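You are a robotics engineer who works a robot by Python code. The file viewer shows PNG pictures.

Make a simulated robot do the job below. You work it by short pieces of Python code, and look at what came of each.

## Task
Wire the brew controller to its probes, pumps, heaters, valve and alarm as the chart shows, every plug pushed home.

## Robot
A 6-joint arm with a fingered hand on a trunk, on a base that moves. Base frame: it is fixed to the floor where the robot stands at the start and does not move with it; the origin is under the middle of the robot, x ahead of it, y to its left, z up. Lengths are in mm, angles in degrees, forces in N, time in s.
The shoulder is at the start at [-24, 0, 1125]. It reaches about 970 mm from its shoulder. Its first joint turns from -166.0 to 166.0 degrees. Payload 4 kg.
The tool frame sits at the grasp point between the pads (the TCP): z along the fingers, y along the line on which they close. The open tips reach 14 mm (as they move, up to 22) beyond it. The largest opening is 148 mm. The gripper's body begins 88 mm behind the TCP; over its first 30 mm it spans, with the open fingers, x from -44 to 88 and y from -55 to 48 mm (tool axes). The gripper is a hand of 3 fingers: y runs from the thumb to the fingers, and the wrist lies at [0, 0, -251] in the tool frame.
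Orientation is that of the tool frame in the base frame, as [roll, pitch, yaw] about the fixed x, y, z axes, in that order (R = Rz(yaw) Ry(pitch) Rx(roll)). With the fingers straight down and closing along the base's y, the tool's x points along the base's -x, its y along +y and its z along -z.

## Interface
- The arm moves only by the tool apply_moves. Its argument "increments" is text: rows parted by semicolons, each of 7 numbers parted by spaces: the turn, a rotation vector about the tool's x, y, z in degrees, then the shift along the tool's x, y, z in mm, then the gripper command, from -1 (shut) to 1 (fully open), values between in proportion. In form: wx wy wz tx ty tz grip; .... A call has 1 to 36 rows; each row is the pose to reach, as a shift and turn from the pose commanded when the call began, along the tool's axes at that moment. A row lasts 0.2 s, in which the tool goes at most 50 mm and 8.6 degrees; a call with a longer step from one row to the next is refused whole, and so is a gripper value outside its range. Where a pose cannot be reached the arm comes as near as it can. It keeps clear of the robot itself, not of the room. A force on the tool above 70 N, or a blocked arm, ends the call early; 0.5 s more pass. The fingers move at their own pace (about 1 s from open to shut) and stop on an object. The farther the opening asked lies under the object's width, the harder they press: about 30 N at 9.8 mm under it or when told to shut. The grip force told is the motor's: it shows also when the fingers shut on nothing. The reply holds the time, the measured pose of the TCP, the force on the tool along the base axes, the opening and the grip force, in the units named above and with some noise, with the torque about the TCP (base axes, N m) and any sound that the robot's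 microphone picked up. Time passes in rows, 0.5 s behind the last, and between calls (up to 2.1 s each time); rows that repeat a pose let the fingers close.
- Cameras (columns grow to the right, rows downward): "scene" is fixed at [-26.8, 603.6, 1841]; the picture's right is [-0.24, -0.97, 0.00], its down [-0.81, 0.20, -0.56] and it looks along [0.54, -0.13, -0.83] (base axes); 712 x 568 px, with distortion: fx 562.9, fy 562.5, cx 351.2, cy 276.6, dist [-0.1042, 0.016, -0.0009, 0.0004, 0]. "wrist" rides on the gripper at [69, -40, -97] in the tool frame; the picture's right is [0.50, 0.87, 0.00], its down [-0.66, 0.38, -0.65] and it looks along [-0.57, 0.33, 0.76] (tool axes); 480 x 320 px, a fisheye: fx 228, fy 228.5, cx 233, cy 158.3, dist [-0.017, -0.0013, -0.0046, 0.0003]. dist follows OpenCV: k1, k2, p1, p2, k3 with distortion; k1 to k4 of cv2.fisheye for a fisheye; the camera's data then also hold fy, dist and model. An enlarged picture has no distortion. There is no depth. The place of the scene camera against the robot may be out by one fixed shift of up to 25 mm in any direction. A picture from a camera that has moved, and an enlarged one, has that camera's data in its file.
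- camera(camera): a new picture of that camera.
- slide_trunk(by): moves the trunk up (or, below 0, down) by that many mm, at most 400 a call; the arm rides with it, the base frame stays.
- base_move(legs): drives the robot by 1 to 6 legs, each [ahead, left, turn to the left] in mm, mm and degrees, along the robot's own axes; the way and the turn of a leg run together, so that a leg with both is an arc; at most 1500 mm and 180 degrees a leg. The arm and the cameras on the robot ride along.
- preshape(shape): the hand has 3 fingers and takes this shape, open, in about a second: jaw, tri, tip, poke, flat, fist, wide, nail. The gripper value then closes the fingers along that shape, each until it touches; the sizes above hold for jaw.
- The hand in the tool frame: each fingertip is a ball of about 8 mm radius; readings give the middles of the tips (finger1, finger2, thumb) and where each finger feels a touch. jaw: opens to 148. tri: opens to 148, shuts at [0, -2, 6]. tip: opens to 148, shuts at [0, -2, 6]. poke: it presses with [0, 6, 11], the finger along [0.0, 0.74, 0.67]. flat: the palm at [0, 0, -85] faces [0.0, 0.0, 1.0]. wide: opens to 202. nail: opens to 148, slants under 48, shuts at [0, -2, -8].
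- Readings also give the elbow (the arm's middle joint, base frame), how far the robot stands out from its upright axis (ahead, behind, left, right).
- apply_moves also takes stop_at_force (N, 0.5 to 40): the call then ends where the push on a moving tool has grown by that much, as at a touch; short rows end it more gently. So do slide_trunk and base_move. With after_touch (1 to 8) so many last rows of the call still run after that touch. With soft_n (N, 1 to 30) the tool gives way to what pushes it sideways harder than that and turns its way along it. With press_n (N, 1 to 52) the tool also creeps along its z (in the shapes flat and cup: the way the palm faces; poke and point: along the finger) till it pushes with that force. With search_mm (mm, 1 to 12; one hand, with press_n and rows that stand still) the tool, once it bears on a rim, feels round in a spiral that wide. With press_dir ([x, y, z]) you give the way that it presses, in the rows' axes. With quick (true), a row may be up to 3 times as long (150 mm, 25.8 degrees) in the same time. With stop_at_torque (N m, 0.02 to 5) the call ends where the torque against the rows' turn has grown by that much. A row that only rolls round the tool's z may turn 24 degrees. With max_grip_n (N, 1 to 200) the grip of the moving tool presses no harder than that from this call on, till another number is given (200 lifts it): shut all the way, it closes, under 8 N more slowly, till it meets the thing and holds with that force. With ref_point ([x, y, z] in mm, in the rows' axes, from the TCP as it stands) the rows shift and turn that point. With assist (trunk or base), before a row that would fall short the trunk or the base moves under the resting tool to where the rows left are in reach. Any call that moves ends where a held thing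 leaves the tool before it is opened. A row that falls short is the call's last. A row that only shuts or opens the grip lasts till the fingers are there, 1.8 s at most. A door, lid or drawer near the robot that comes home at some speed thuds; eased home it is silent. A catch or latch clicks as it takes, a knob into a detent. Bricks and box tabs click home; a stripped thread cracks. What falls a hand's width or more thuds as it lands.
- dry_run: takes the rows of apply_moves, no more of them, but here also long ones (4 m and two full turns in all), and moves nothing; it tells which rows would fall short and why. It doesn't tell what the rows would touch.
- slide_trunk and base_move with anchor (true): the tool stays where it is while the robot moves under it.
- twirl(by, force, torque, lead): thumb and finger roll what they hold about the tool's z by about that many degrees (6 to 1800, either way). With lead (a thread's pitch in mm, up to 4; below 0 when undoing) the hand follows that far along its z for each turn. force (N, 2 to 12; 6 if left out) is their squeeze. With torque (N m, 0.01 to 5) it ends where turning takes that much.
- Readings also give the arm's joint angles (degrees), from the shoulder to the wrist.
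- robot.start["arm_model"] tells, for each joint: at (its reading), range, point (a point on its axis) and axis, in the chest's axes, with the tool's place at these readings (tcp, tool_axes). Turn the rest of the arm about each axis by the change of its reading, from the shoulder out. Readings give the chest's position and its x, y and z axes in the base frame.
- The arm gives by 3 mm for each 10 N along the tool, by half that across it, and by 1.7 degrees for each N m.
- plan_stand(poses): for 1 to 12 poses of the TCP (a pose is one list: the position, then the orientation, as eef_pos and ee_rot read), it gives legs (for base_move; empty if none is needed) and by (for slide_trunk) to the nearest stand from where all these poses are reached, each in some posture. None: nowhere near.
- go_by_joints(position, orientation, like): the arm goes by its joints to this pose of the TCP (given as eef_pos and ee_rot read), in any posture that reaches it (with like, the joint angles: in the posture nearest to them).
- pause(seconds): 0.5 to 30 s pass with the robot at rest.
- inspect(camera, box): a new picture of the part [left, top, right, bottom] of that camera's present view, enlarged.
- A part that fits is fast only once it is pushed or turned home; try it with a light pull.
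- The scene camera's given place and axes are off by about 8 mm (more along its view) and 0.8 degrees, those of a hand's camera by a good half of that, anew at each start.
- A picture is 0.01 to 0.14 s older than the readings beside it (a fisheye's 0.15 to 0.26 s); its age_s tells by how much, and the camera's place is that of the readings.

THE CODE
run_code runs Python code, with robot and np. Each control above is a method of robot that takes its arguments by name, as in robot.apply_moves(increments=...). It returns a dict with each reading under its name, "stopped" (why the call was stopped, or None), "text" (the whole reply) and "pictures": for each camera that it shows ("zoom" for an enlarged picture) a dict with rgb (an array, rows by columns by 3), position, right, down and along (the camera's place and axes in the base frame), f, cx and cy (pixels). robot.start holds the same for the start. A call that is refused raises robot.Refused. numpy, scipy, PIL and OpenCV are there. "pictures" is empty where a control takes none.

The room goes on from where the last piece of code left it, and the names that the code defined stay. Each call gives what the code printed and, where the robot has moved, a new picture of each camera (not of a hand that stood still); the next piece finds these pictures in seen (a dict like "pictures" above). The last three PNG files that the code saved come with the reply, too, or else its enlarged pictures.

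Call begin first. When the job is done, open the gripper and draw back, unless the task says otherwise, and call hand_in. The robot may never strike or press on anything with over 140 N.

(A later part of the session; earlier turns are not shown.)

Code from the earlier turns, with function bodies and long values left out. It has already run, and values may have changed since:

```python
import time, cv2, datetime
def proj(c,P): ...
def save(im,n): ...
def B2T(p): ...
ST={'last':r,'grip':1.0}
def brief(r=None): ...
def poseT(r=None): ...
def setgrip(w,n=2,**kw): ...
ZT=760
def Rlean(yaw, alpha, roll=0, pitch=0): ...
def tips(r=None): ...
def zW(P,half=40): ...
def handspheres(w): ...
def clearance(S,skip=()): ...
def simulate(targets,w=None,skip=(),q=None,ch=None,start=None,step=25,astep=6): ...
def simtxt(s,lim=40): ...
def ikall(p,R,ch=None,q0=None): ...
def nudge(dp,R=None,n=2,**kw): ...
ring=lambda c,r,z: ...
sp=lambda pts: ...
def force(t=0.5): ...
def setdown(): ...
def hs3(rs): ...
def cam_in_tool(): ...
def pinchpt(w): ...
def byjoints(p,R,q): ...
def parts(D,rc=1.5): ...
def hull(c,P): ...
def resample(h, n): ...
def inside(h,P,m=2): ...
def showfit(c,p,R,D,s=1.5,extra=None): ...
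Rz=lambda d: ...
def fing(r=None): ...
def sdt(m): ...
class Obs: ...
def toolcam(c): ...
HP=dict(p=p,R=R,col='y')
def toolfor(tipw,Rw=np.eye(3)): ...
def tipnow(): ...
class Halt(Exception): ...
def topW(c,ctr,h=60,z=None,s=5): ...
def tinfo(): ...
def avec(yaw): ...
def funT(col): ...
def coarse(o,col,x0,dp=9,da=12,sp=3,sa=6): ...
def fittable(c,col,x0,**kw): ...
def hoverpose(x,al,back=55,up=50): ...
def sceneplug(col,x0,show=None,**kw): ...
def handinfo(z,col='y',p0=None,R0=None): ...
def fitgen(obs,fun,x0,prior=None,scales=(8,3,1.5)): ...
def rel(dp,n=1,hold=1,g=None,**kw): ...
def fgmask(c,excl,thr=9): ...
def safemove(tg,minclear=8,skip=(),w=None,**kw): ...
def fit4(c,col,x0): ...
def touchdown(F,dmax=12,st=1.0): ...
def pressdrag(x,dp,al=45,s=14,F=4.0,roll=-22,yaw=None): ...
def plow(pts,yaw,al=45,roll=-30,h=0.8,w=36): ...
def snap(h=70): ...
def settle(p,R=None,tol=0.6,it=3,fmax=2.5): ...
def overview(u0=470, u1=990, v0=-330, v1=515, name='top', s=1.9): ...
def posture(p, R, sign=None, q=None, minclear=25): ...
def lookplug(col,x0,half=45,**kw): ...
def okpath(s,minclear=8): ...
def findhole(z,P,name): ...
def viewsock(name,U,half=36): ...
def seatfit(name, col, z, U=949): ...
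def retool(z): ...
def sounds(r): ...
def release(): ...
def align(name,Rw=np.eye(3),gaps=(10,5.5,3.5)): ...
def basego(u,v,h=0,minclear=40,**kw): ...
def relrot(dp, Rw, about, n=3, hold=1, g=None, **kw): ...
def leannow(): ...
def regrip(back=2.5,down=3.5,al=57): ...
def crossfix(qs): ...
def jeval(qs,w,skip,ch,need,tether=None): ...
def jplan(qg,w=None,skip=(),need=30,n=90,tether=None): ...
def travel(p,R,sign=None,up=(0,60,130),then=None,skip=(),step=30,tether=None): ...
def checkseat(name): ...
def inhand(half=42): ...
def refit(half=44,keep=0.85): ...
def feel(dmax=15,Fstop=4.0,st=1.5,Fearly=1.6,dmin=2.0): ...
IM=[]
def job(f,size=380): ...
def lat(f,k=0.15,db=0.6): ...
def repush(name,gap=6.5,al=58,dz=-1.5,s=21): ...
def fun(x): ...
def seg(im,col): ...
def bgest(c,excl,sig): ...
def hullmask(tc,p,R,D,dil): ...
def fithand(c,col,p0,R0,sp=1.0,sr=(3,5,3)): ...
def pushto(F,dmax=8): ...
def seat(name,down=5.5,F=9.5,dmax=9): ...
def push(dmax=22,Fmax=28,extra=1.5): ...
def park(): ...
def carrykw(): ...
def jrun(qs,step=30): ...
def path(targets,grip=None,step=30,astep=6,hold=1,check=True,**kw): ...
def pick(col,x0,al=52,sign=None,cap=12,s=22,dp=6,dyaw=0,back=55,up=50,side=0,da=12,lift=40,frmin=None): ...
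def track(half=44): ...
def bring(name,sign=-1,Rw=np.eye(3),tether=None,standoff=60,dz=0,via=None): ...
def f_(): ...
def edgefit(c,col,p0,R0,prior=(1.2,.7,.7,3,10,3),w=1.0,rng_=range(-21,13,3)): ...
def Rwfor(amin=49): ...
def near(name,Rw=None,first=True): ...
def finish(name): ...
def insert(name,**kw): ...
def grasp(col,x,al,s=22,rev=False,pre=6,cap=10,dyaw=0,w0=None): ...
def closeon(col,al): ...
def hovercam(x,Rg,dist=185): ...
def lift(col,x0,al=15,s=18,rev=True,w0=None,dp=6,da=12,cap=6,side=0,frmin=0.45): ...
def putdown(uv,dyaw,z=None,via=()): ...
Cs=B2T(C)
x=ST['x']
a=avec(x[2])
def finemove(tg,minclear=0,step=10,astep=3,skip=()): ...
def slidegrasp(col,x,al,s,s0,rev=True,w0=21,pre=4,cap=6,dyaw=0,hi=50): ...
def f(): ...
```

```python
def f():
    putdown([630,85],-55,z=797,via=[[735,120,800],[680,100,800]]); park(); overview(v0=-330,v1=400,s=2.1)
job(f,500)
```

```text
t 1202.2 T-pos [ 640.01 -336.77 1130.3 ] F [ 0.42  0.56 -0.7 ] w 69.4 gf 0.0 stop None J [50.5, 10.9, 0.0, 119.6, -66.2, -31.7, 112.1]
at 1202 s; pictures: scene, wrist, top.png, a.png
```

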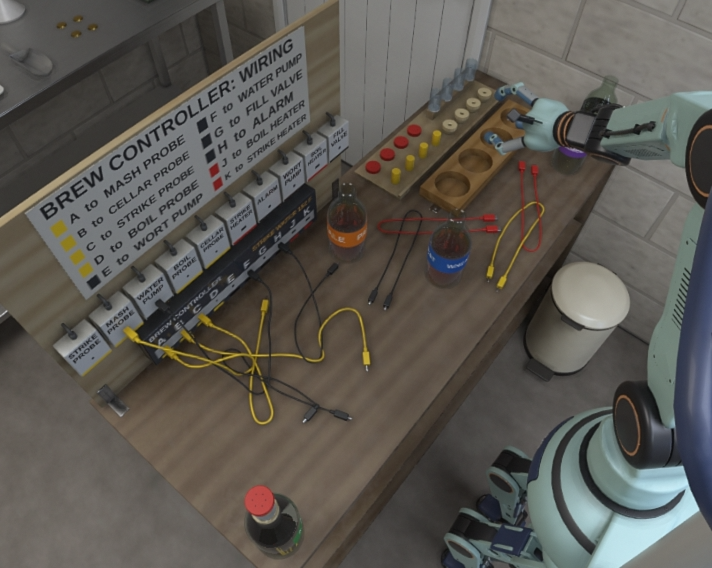

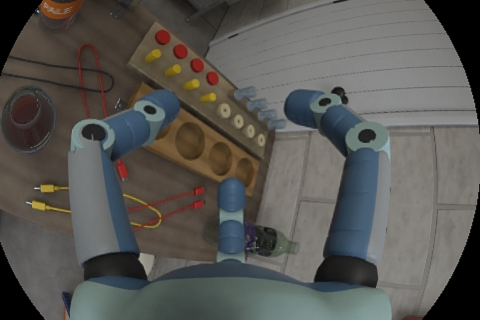

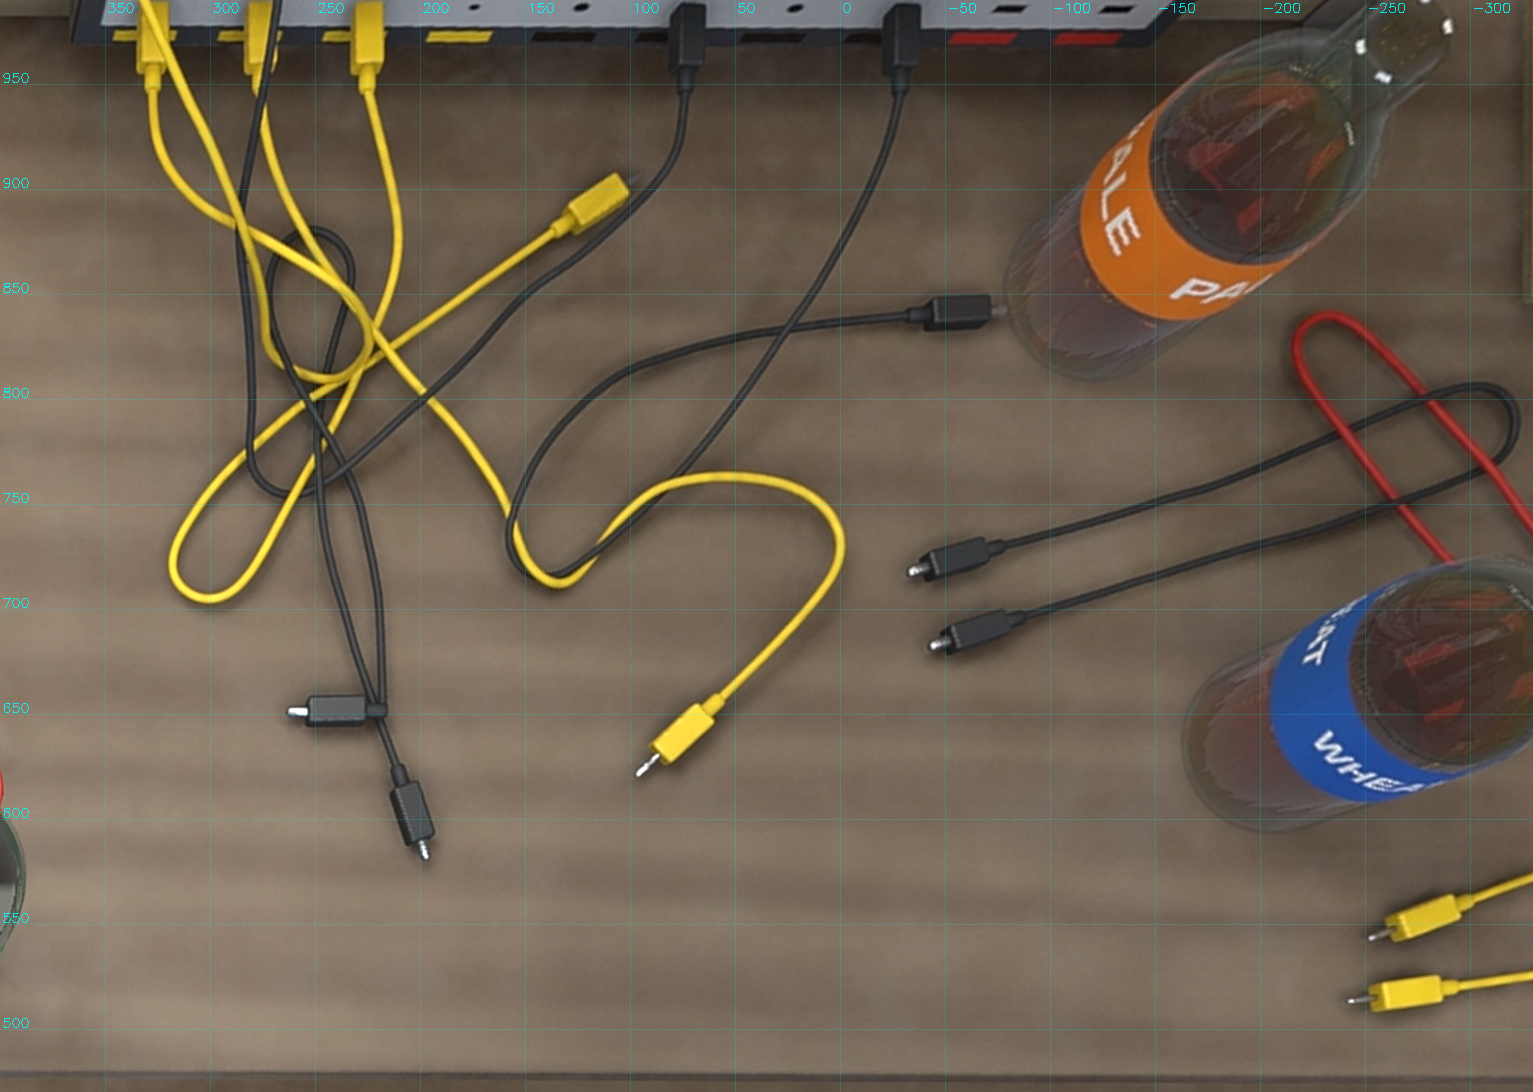

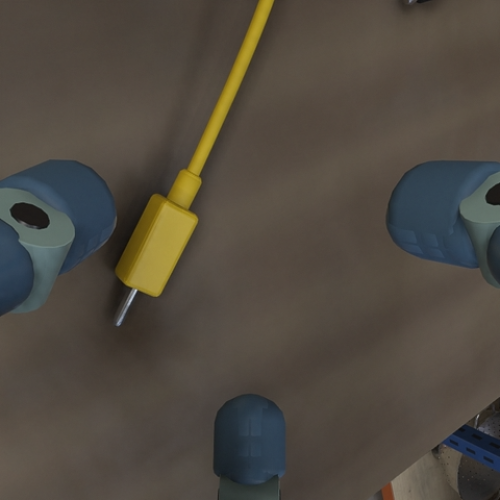

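```python
xy1=sceneplug('y',[902,103,-56],dp=8,da=15)
x=xy1; a=avec(x[2])
for al in (40,46,52):
  for dy in (-12,0,12):
    Rg=Rlean(x[2]+dy,al); pg=np.r_[x[:2],ZT+9.3]-a*24-Rg@pinchpt(21)
    H=handspheres(21); S=np.c_[H[:,:3]@Rg.T+pg,H[:,3]]
    print(al,dy,{k:round(float(v)) for k,v in clearance(S,()).items() if v<40},[q.round(0) for q in ikall(pg,Rg)][:2])
```

```text
scene fit [900.31 105.17 -56.38] 0.38 1.0 119
40 -12 {'table': 1, 'board': 22, 'ctrl': -13, 'mods': 20, 'pC': 22, 'pF': 5, 'pWATER PUMP': 32} [array([-19.,  84.,   0.,  23., 134., -70., -15.]), array([-19.,  84.,   0.,  23., -46.,  70., 165.])]
40 0 {'table': 1, 'board': 36, 'ctrl': -1, 'mods': 26, 'pC': 35, 'pF': 3} [array([-18.,  73.,   0.,  48., 126., -54., -12.]), array([-18.,  73.,   0.,  48., -54.,  54., 168.])]
40 12 {'table': 1, 'ctrl': 14, 'mods': 38, 'pF': 2} [array([-17.,  67.,   0.,  61., 117., -42., -11.]), array([-17.,  67.,   0.,  61., -63.,  42., 169.])]
46 -12 {'table': 1, 'board': 27, 'ctrl': -11, 'mods': 27, 'pC': 17, 'pF': 9, 'pWATER PUMP': 35} [array([-20.,  90.,   0.,  14., 129., -75., -15.]), array([-20.,  90.,   0.,  15., -51.,  75., 165.])]
46 0 {'table': 1, 'ctrl': 5, 'mods': 35, 'pC': 33, 'pF': 7} [array([-20.,  74.,   0.,  48., 119., -56.,  -5.])]
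46 12 {'table': 1, 'ctrl': 23, 'pC': 34, 'pF': 7} [array([-19.,  68.,   0.,  63., 107., -45.,  -1.])]
52 -12 {'table': 1, 'board': 31, 'ctrl': -7, 'mods': 35, 'pC': 15, 'pF': 13} []
52 0 {'table': 1, 'ctrl': 12, 'pC': 27, 'pF': 12} [array([-21.,  76.,   0.,  48., 112., -60.,   0.])]
52 12 {'table': 1, 'ctrl': 32, 'pC': 28, 'pF': 12} [array([-20.,  69.,   0.,  64.,  99., -48.,   7.])]
at 1202 s; pictures: 1440_zoom.png
```

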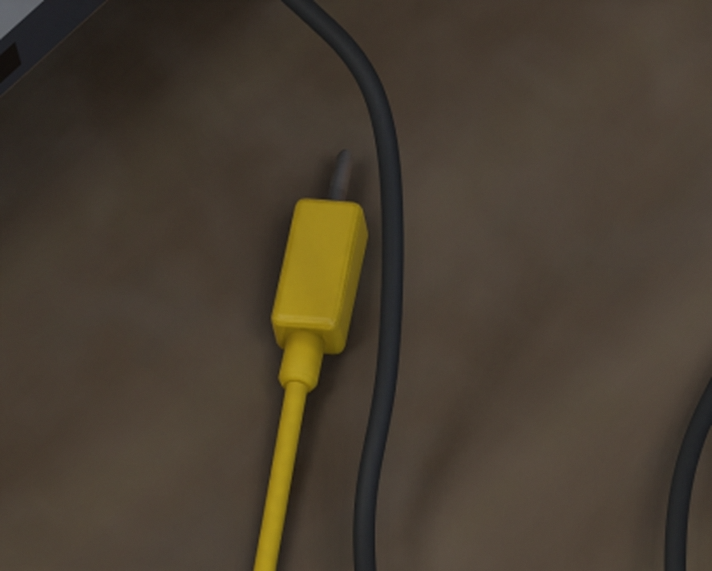

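```python
def f():
    basego(190,240)
    x0=xy1; ph,pg,Rg=hoverpose(x0+[0,0,12],52,50,45); setgrip(50); travel(ph,Rg,sign=None,then=[(pg+[0,0,5],Rg)])
    x,fr,im=lookplug('y',x0); IM.append(im); ST['x']=x
    ST['z1']=zW([870,135,ZT+15],75); IM.append(np.clip(ST['z1']['rgb']*1.5,0,255).astype(np.uint8))
job(f,700)
```

```text
base [189.42 239.13   0.1 ] None
wrist fit [901.14 103.74 -56.46] 0.48 1.0 115
t 1210.3 T-pos [848.01 154.92 824.9 ] F [ 0.4  -0.13  0.17] w 50.9 gf 0.0 stop None J [-5.0, 54.4, 0.0, 90.6, 74.0, -38.9, 25.6]
at 1210 s; pictures: scene, wrist, a.png
```

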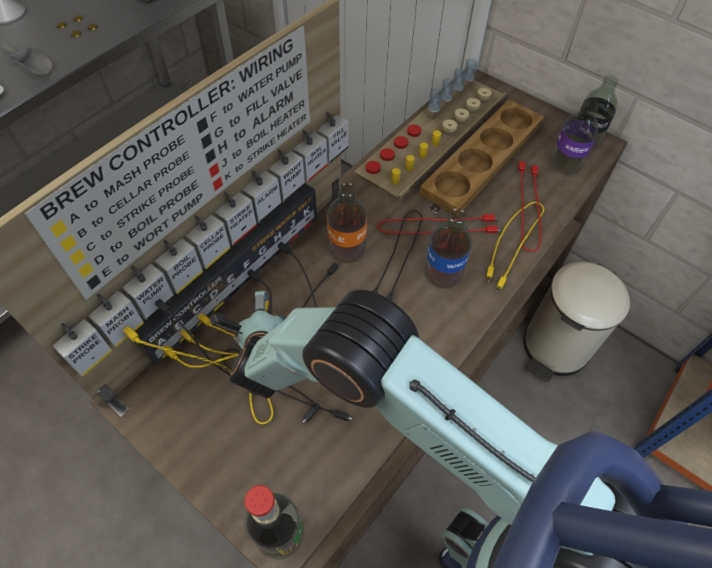

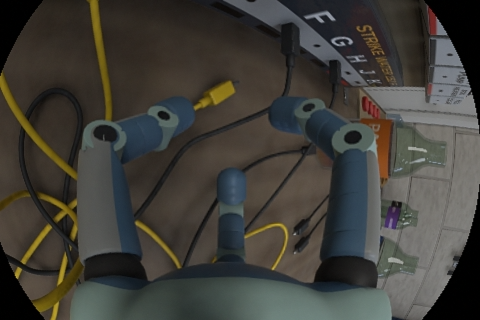

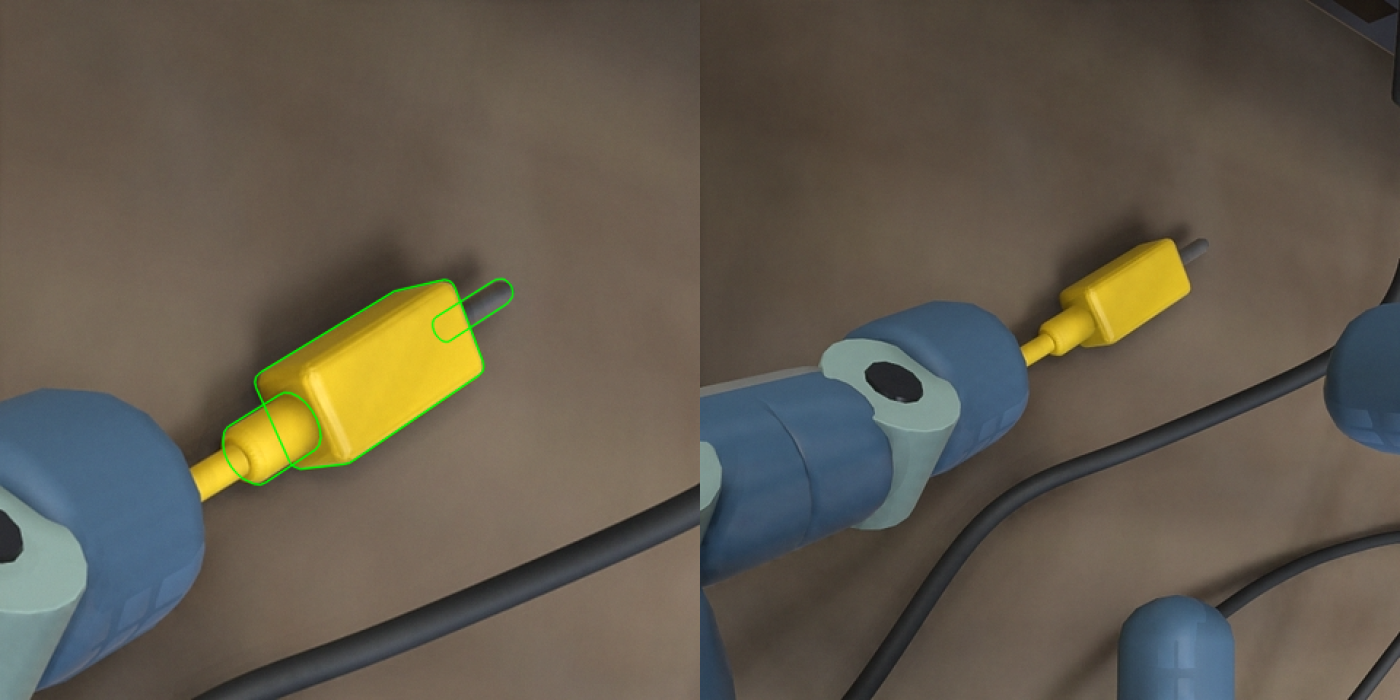

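```python
z=ST['z1']; h,w=z['rgb'].shape[:2]
cur=np.array([(150,698),(200,630),(260,545),(310,498),(380,465),(500,415),(625,358),(690,300)],float)*[w/700,h/700]
x=ST['x']; a=avec(x[2]); rt=np.array([a[1],-a[0],0])
for ap in [(920,78),(900,92),(880,113),(860,138),(845,155),(820,178),(795,200)]:
    P0=np.array([*ap,ZT+6]); hs=np.linspace(-4,80,169); Ps=P0+(Cs-P0)*(hs/(Cs[2]-P0[2]))[:,None]
    uv=proj(z,Ps); d=uv[:,1]-np.interp(uv[:,0],cur[:,0],cur[:,1]); i=np.argmin(abs(d)); q=Ps[i]-np.r_[x[:2],0]
    print(ap,Ps[i].round(1),'s %.0f right %.0f'%(-q@a,q@rt),round(d[i],1))
```

```text
(920, 78) [887.6 101.6 826.5] s 6 right 13 0.3
(900, 92) [875.4 109.9 813.5] s 19 right 18 0.2
(880, 113) [864.8 123.9 796.5] s 37 right 19 -0.5
(860, 138) [852.8 143.  781. ] s 59 right 19 0.2
(845, 155) [841.  157.7 774.5] s 78 right 20 0.1
(820, 178) [814.7 181.6 778. ] s 113 right 29 -0.2
(795, 200) [796.7 198.9 762. ] s 137 right 34 65.8
at 1210 s; pictures: none, as the robot has not moved
```

```python
def f():
    x=ST['x']; a=avec(x[2]); lf=np.array([-a[1],a[0],0]); al=50; w0=22; Rg=Rlean(x[2]+10,al); setgrip(w0,3,max_grip_n=6)
    pg=np.r_[x[:2],ZT+9.3]-a*23-Rg@pinchpt(w0)
    finemove([(pg+lf*12-a*20+[0,0,50],Rg),(pg+lf*12-a*5+[0,0,15],Rg)],minclear=4); print(force()); IM.append(inhand(70)['rgb'])
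    finemove([(pg+[0,0,14],Rg)],minclear=4); settle(pg+[0,0,13],Rg); print(force()); IM.append(inhand(70)['rgb'])
    for dz in (-4,-4):
        r=rel([0,0,dz],n=2,hold=3); fo=B2T(r['mean force']); print(fo)
        if fo[2]>2.5: tinfo(); IM.append(inhand(70)['rgb']); raise Halt('early contact')
    touchdown(5,dmax=14,st=1.3); tinfo(); IM.append(inhand(70)['rgb'])
job(f,640)
```

```text
[0.35 0.15 0.32]
HALT refused q [ -2.  62.   0.  76.  84. -35.  13.] err 0.1 jump 2 marg 56 clear {'table': 16, 'ctrl': 22, 'mods': 38, 'pC': 36, 'pF': 4}
t 1215.1 T-pos [897.22 132.25 796.  ] F [0.35 0.15 0.32] w 20.0 gf 0.1 stop None J [-2.7, 62.7, 0.0, 73.8, 87.2, -35.8, 9.8]
at 1215 s; pictures: scene, wrist, a.png
```

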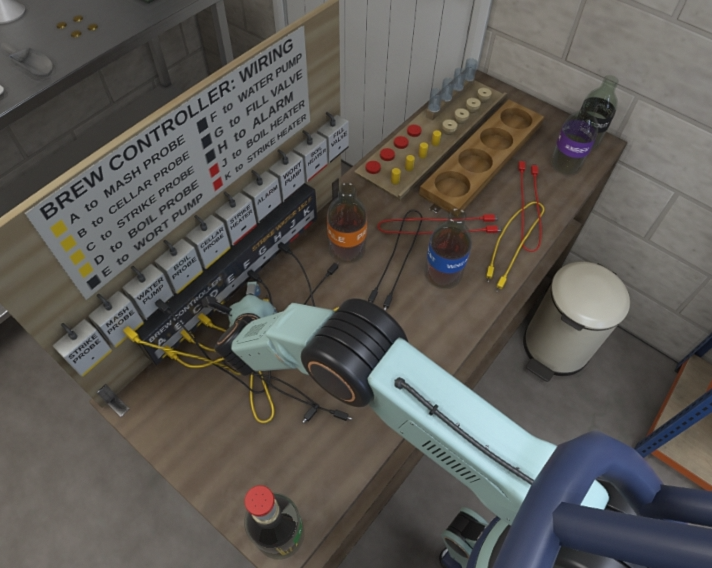

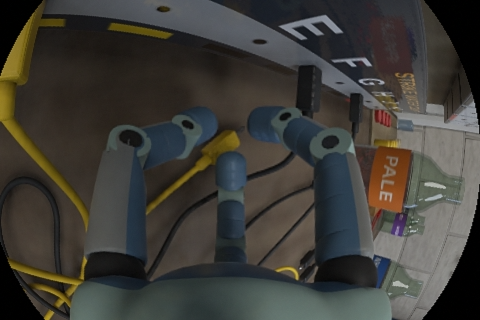

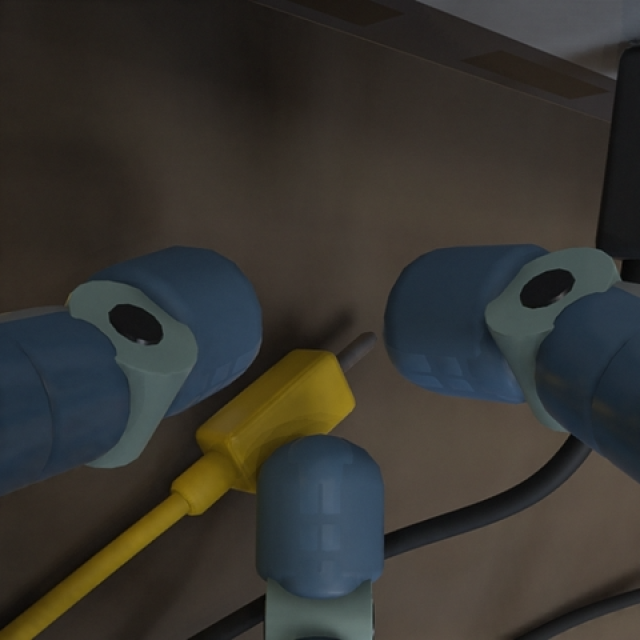

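```python
def f():
    x=ST['x']; a=avec(x[2]); lf=np.array([-a[1],a[0],0]); al=50; w0=22; Rg=Rlean(x[2]+10,al); setgrip(26,2); setgrip(w0,3,max_grip_n=6)
    pg=np.r_[x[:2],ZT+9.3]-a*23-Rg@pinchpt(w0)
    finemove([(pg-a*4+[0,0,13],Rg)],minclear=2); settle(pg-a*2+[0,0,12],Rg); print(force()); IM.append(inhand(70)['rgb'])
    for dz in (-4,-3):
        r=rel(a*1+[0,0,dz],n=2,hold=3); fo=B2T(r['mean force']); print(fo)
        if fo[2]>2.5: tinfo(); IM.append(inhand(70)['rgb']); raise Halt('early contact')
    touchdown(5,dmax=14,st=1.3); tinfo(); IM.append(inhand(70)['rgb'])
job(f,640)
```

```text
[ 0.46 -0.15  0.48]
[0.36 0.33 0.47]
[0.55 0.02 1.15]
   z 780.3 F [ 2.64 -0.15  5.67] tipz [791.4 768.8 769.1] r [19.  18.3 19.4] w 21.5 gf 0.1 [(2, [1.4, -4.0, -9.3], np.float64(759.7))]
t 1228.4 T-pos [889.29 121.32 780.3 ] F [ 2.64 -0.15  5.67] w 21.5 gf 0.1 stop None J [-1.6, 63.8, 0.0, 75.6, 81.0, -35.3, 16.3]
at 1228 s; pictures: scene, wrist, a.png
```

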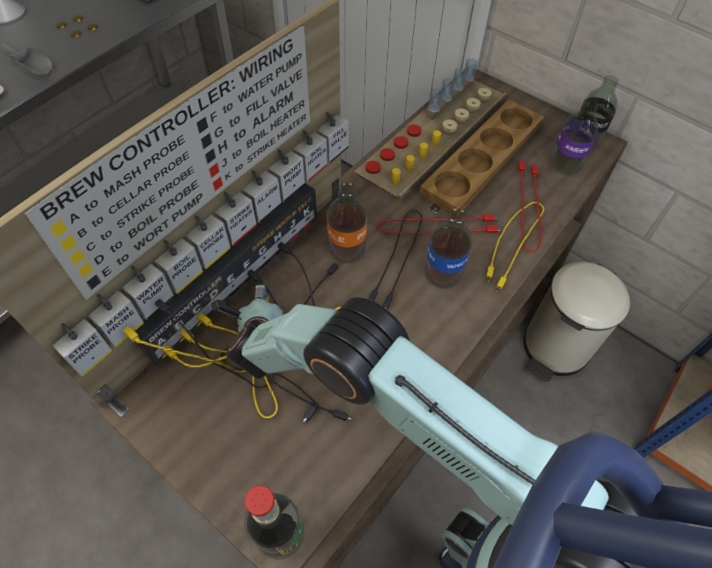

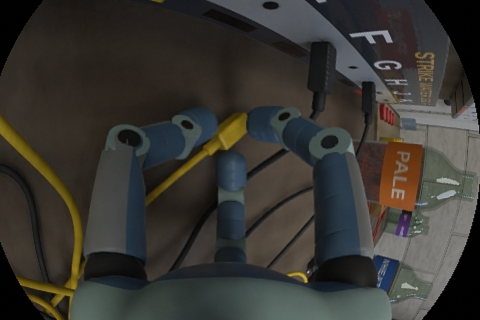

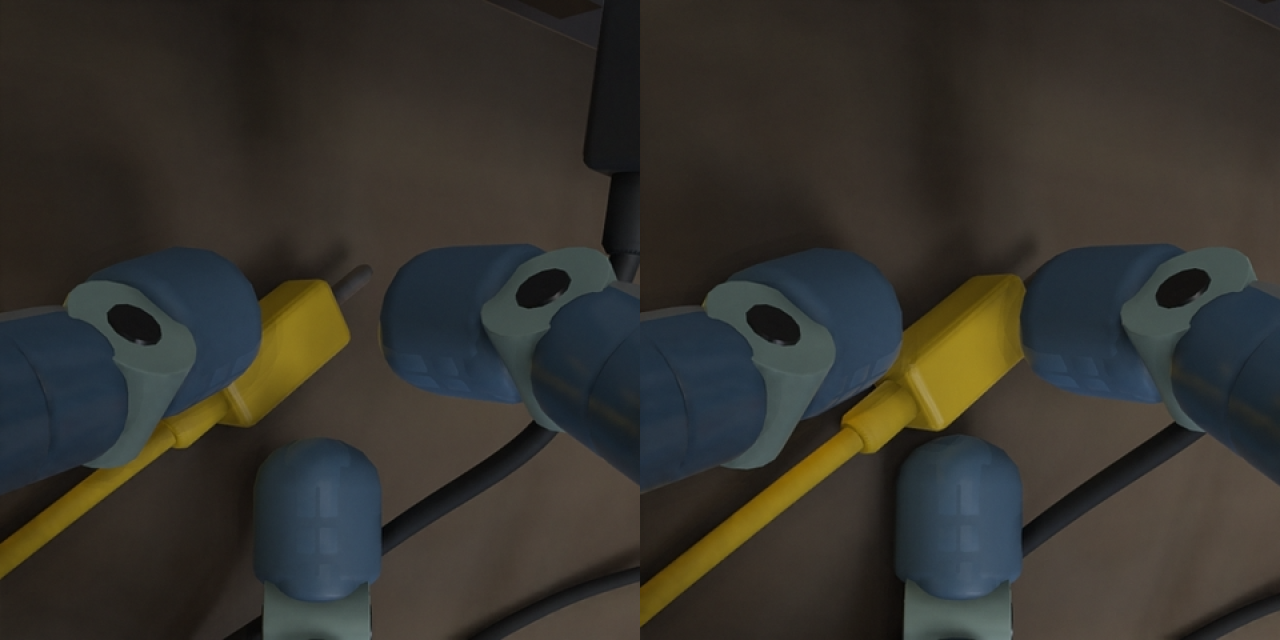

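```python
def f():
    x,fr,im=lookplug('y',ST['x'],dp=5,da=10); IM.append(im); a=avec(x[2]); t=tips(); m=t[1:].mean(0); s=-(m[:2]-x[:2])@a[:2]; print('s',s, 'left',(m[:2]-x[:2])@np.array([-a[1],a[0]]))
    if s>23: rel([0,0,1.5],hold=1); rel(a*(s-21.5),hold=2); touchdown(5,dmax=6)
    closeon('y',50); rel(-a*4+[0,0,6],n=3,hold=0); rel(-a*25+[0,0,14],n=4,hold=1); rel(-a*15+[0,0,25],n=4,hold=3,max_grip_n=12)
    Rl=Rlean(5,50); HP.update(col='y',R=Rl.T,p=pinchpt(12)+Rl.T@np.array([21,-1.5,-3.5]),fr=0); HP['p0'],HP['R0']=HP['p'],HP['R']
    IM.append(refit()); print(force())
job(f,640)
```

```text
wrist fit [906.05  97.12 -56.09] 0.24 0.99 93
s 30.813928990370943 left 0.04805502610531909
   z 776.9 F [-0.23  1.83  4.13] tipz [779.9 770.3 768.8] r [ 5.7 14.2 12.2] w 13.7 gf 6.2 [(0, [-0.6, -6.5, -7.1], np.float64(772.9)), (1, [4.4, 3.3, -1.3], np.float64(769.0)), (2, [-0.6, -3.8, -4.0], np.float64(764.8))]
hand fit [  8.7   1.8   2.6 -13.1   3.3  -8.7] 0.68 0.74 69 fingers [[-26.7, -3.9, 11.7], [-25.4, -12.5, 1.7], [-32.3, 7.0, 3.4]] tip px [ 51. -14.] taken
[0.27 0.02 0.03]
t 1241.9 T-pos [868.48 150.8  821.3 ] F [0.27 0.02 0.03] w 10.0 gf 5.4 stop None J [-4.6, 56.6, 0.0, 84.0, 82.4, -37.4, 17.5]
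at 1242 s; pictures: scene, wrist, a.png
```

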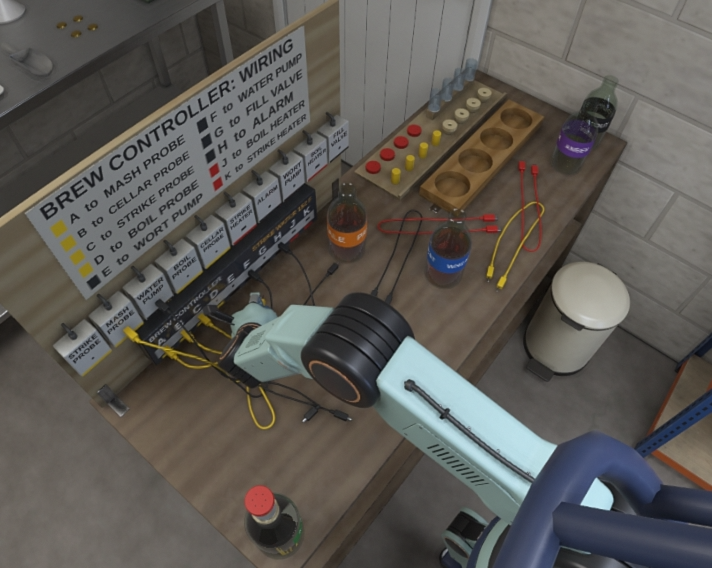

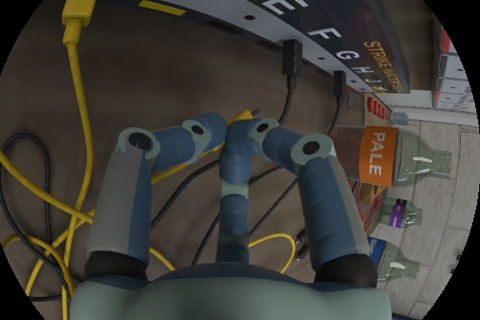

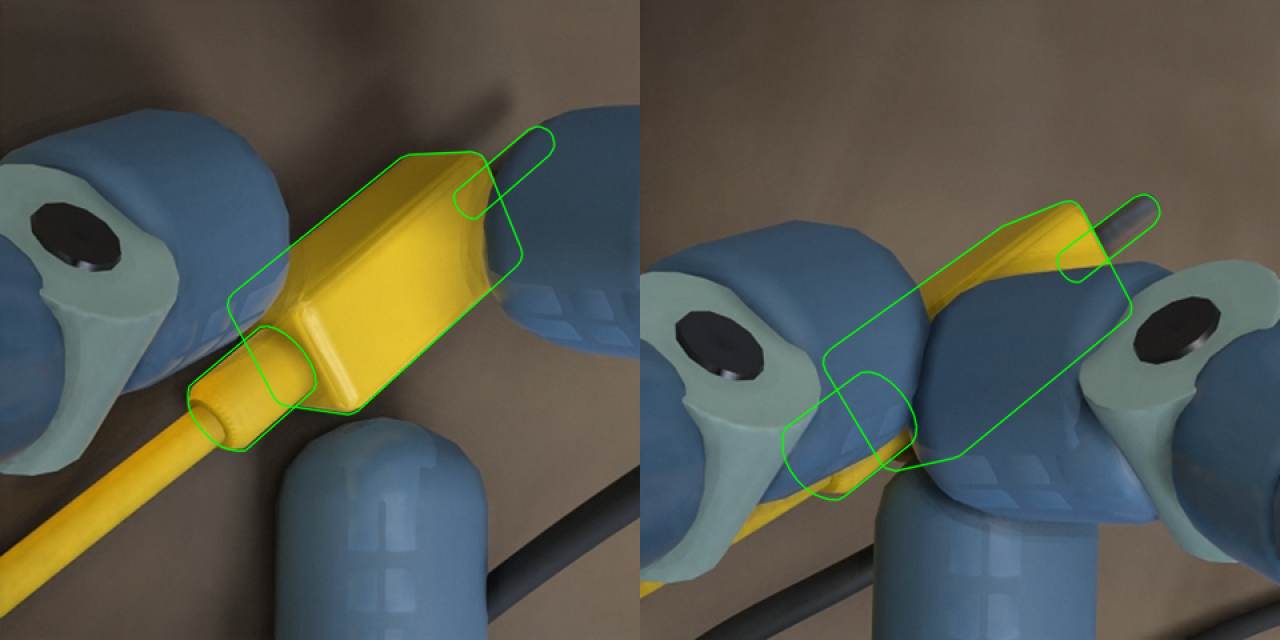

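```python
def f():
    p,R=poseT(); ST['carry']=True
    try:
        R1=Rz(-35)@R; R2=Rz(-55)@R
        safemove([(np.array([835,135,822.]),Rz(-15)@R),(np.array([795,60,818.]),R1)],step=15,astep=4); print(force(),ST['last']['grip_width'])
        safemove([(np.array([765,-30,818.]),R2)],step=15,astep=4); print(force(),ST['last']['grip_width'])
    finally: ST['carry']=False
    IM.append(inhand(60)['rgb'])
job(f,500)
```

```text
HALT stopped in row 5: the held thing left the tool; the commanded pose is now the measured one
t 1244.1 T-pos [836.8  136.18 822.5 ] F [-0.54  0.28 -0.6 ] w 0.1 gf 2.1 stop stopped in row 5: the held thing left the tool; the commanded pose is now the measured one J [-5.8, 57.3, 0.0, 81.7, 97.2, -46.0, 15.3]
at 1244 s; pictures: scene, wrist
```

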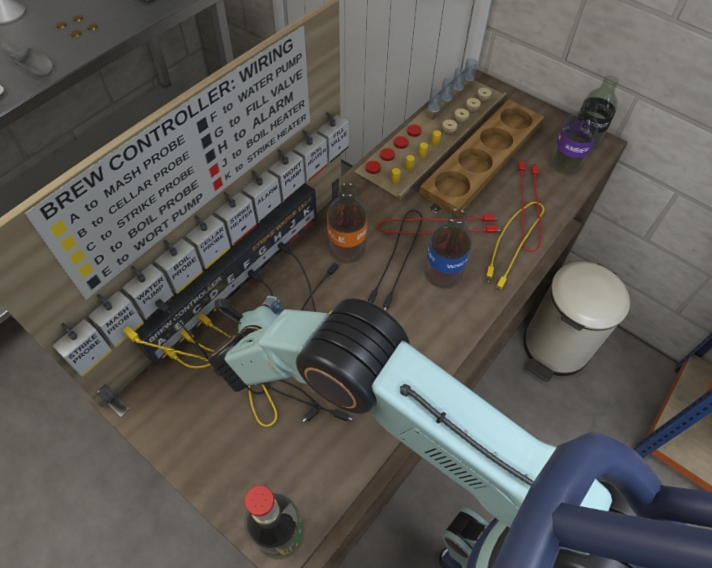

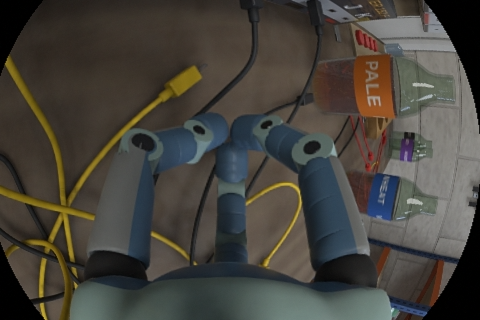

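```python
setgrip(60); force(); z=zW([865,140,ZT+6],70); ST['z1']=z
im=topW(z,[860,140],70,z=ZT+9); save(np.hstack([np.clip(cv2.resize(z['rgb'],(700,700))*1.5,0,255).astype(np.uint8),np.clip(im*1.5,0,255).astype(np.uint8)]),'a'); brief()
```

```text
t 1245.8 T-pos [836.7  135.88 822.4 ] F [ 0.06 -0.04  0.17] w 58.3 gf 0.1 stop None J [-5.8, 57.3, 0.0, 81.7, 97.2, -46.0, 15.3]
at 1246 s; pictures: scene, wrist, a.png
```

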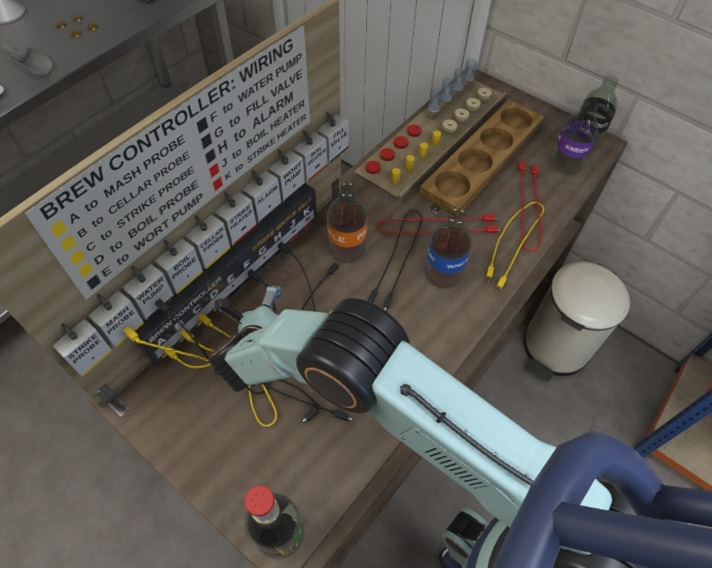

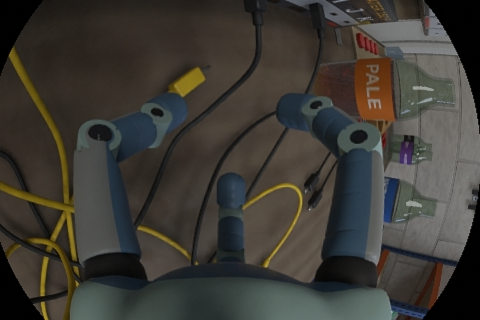

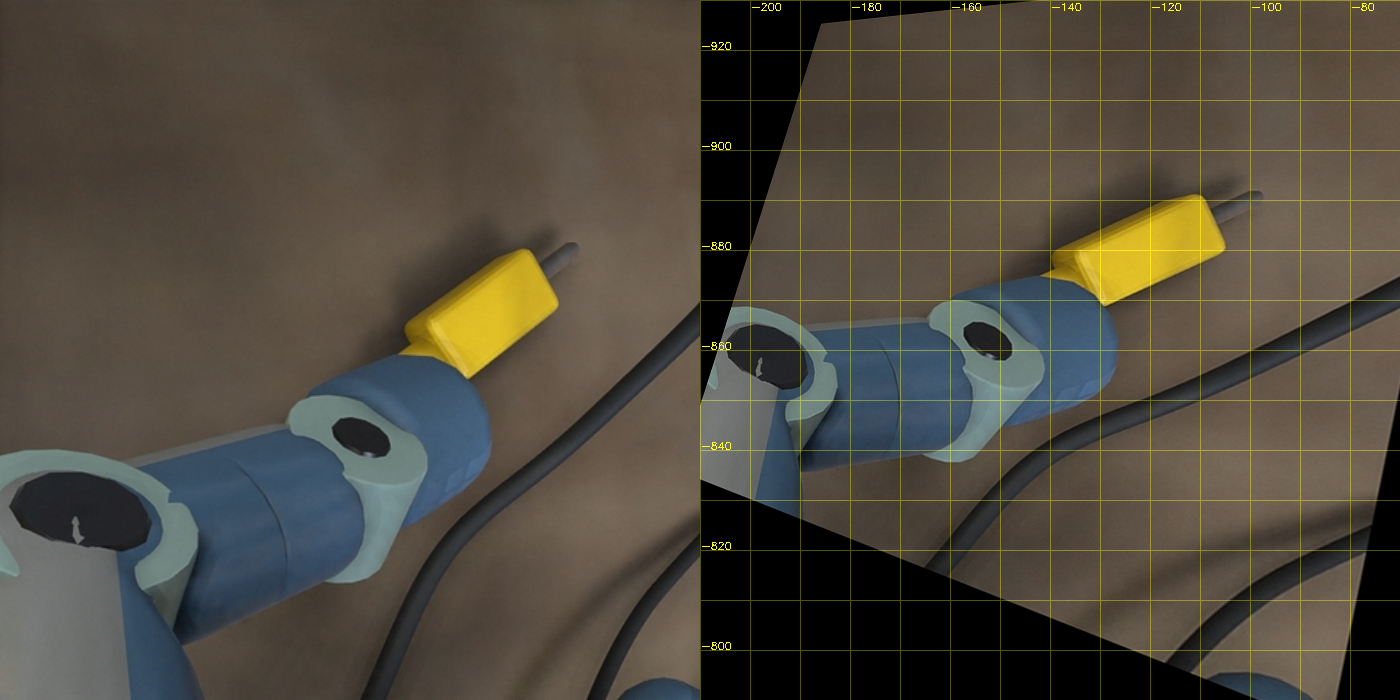

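```python
def fixs(col,s_t,tol=2.0,pre=5):
    for k in range(3):
        x,fr,im=lookplug(col,ST['x'],dp=6,da=10); a=avec(x[2]); lf=np.array([-a[1],a[0],0]); m=tips()[1:].mean(0); d=np.r_[m[:2]-x[:2],0]; s=-d@a; l=d@lf; print('   s %.1f left %.1f'%(s,l))
        if fr<0.5: IM.append(im); raise Halt('poor fit')
        ST['x']=x
        if abs(s-s_t)<tol: IM.append(im); return
        rel([0,0,2.5],hold=1); rel(a*(s-s_t)-lf*l*0.7,n=2,hold=2); touchdown(pre,dmax=7)
    IM.append(im); raise Halt('s does not settle')
def f():
    x,fr,im=lookplug('y',[886,109,-66]); ST['x']=x; a=avec(x[2]); lf=np.array([-a[1],a[0],0]); al=50; w0=22; Rg=Rlean(x[2]+9,al); setgrip(w0,3,max_grip_n=6)
    pg=np.r_[x[:2],ZT+9.3]-a*20-Rg@pinchpt(w0); p,R=poseT()
    finemove([(p+[0,0,15],R),(pg+lf*14-a*20+[0,0,55],Rg),(pg+lf*14-a*5+[0,0,15],Rg)],minclear=4); print(force()); IM.append(inhand(70)['rgb'])
    finemove([(pg-a*2+[0,0,13],Rg)],minclear=2); settle(pg+[0,0,12],Rg); print(force()); IM.append(inhand(70)['rgb'])
    for dz in (-4,-3):
        r=rel([0,0,dz],n=2,hold=3); fo=B2T(r['mean force']); print(fo)
        if fo[2]>2.5: tinfo(); IM.append(inhand(70)['rgb']); raise Halt('early contact')
    touchdown(5,dmax=14,st=1.3); tinfo(); fixs('y',20); tinfo()
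job(f,640)
```

```text
wrist fit [885.73 108.42 -65.2 ] 0.49 1.0 97
[0.25 0.23 0.16]
[0.6  0.12 0.43]
[ 0.93 -0.04  1.03]
[1.17 0.03 0.93]
   z 780.7 F [2.54 0.87 6.11] tipz [791.6 770.  769. ] r [19.  19.2 18.2] w 21.9 gf 0.0 [(2, [1.0, -2.7, -9.1], np.float64(759.9))]
wrist fit [887.55 102.19 -66.24] 0.77 0.93 95
   s 26.3 left -2.1
wrist fit [890.88  98.51 -64.94] 0.43 1.0 91
   s 26.8 left -2.6
wrist fit [891.91  92.21 -66.03] 0.82 0.89 91
   s 24.2 left 1.4
HALT s does not settle
t 1280.0 T-pos [884.87 110.86 779.6 ] F [1.04 1.13 6.27] w 22.1 gf 0.0 stop None J [-2.4, 66.4, 0.0, 68.4, 96.5, -41.3, 8.0]
at 1280 s; pictures: scene, wrist, a.png
```

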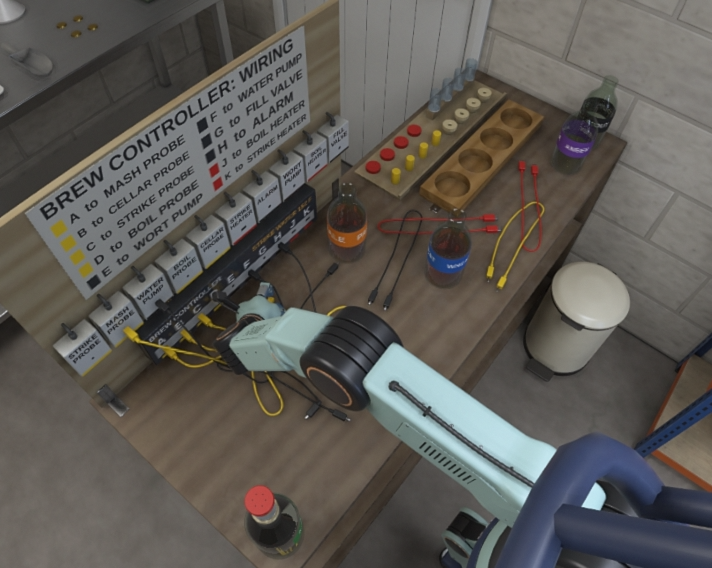

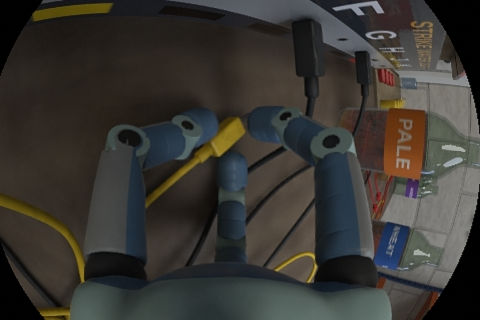

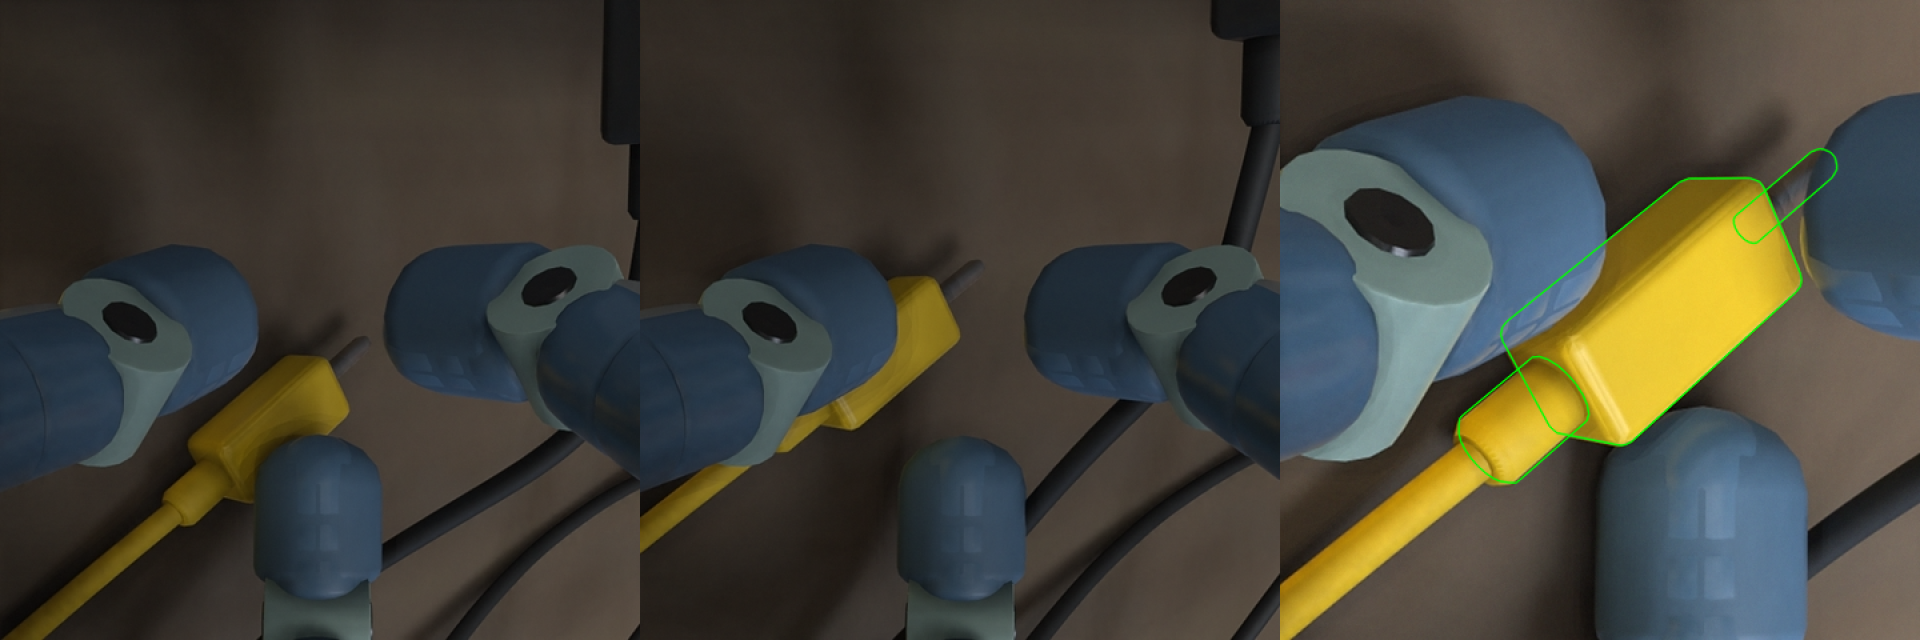

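```python
def f():
    a=avec(ST['x'][2]); rel([0,0,3],hold=1); rel(a*7,n=2,hold=3); print(force()); touchdown(5,dmax=7)
    x,fr,im=lookplug('y',ST['x']+np.r_[a[:2]*2,0],dp=6,da=10); IM.append(im); a=avec(x[2]); print([round(float(-(t[:2]-x[:2])@a[:2]),1) for t in tips()]); ST['x']=x; tinfo()
job(f,640)
```

```text
[0.16 2.79 3.55]
wrist fit [895.96  84.38 -66.16] 0.72 0.98 89
[5.2, 20.3, 25.9]
   z 779.9 F [-1.16  2.3   7.35] tipz [791.7 769.9 769.3] r [19.8 19.  18.6] w 21.7 gf 0.1 [(2, [0.2, -3.0, -9.9], np.float64(759.4))]
t 1286.0 T-pos [887.14 104.25 779.9 ] F [-1.16  2.3   7.35] w 21.7 gf 0.1 stop None J [-1.8, 66.7, 0.0, 67.7, 96.8, -40.9, 7.1]
at 1286 s; pictures: scene, wrist, a.png
```

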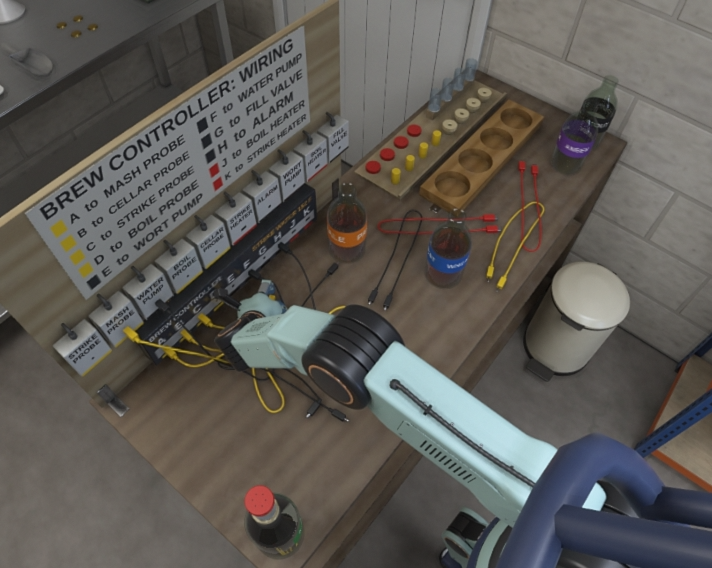

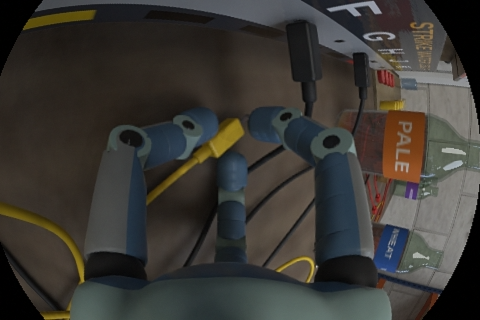

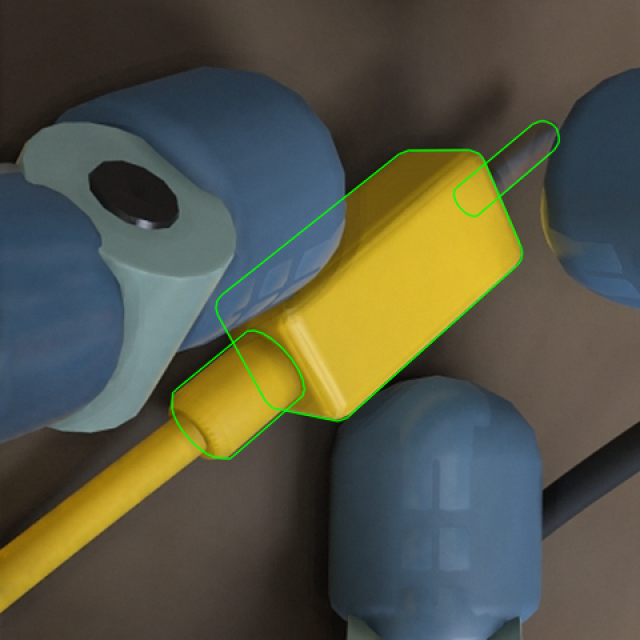

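```python
def f():
    a=avec(ST['x'][2]); closeon('y',50); rel(-a*4+[0,0,6],n=3,hold=0); rel(-a*22+[0,0,6],n=4,hold=3)
    Rl=Rlean(4,50); HP.update(col='y',R=Rl.T,p=pinchpt(12)+Rl.T@np.array([21,-1.5,-3.5]),fr=0); HP['p0'],HP['R0']=HP['p'],HP['R']
    IM.append(refit()); print(force()); tinfo()
job(f,640)
```

```text
z 777.3 F [0.24 1.6  3.14] tipz [781.5 771.5 769. ] r [ 7.2 14.1 13.6] w 14.5 gf 6.1 [(1, [4.6, 3.5, -2.1], np.float64(769.4)), (2, [-2.9, -3.7, -2.3], np.float64(766.7))]
hand fit [ 1.6 -0.1  1.2 -4.8  0.4  3.4] 0.19 0.93 67 fingers [[-13.1, -0.0, 17.2], [-20.6, -12.6, 2.4], [-22.2, 12.7, 3.0]] tip px [  5. -19.] taken
[-0.08 -0.04  0.16]
   z 787.3 F [-0.08 -0.04  0.16] tipz [792.8 779.2 777.8] r [10.4 15.  13.2] w 12.0 gf 2.9 [(1, [6.3, 5.1, 0.3], np.float64(779.4)), (2, [-5.1, -3.4, 0.4], np.float64(778.2))]
t 1293.4 T-pos [876.52 126.49 787.3 ] F [-0.08 -0.04  0.16] w 12.0 gf 2.9 stop None J [-4.0, 64.6, 0.0, 71.1, 96.9, -42.3, 9.0]
at 1293 s; pictures: scene, wrist, a.png
```

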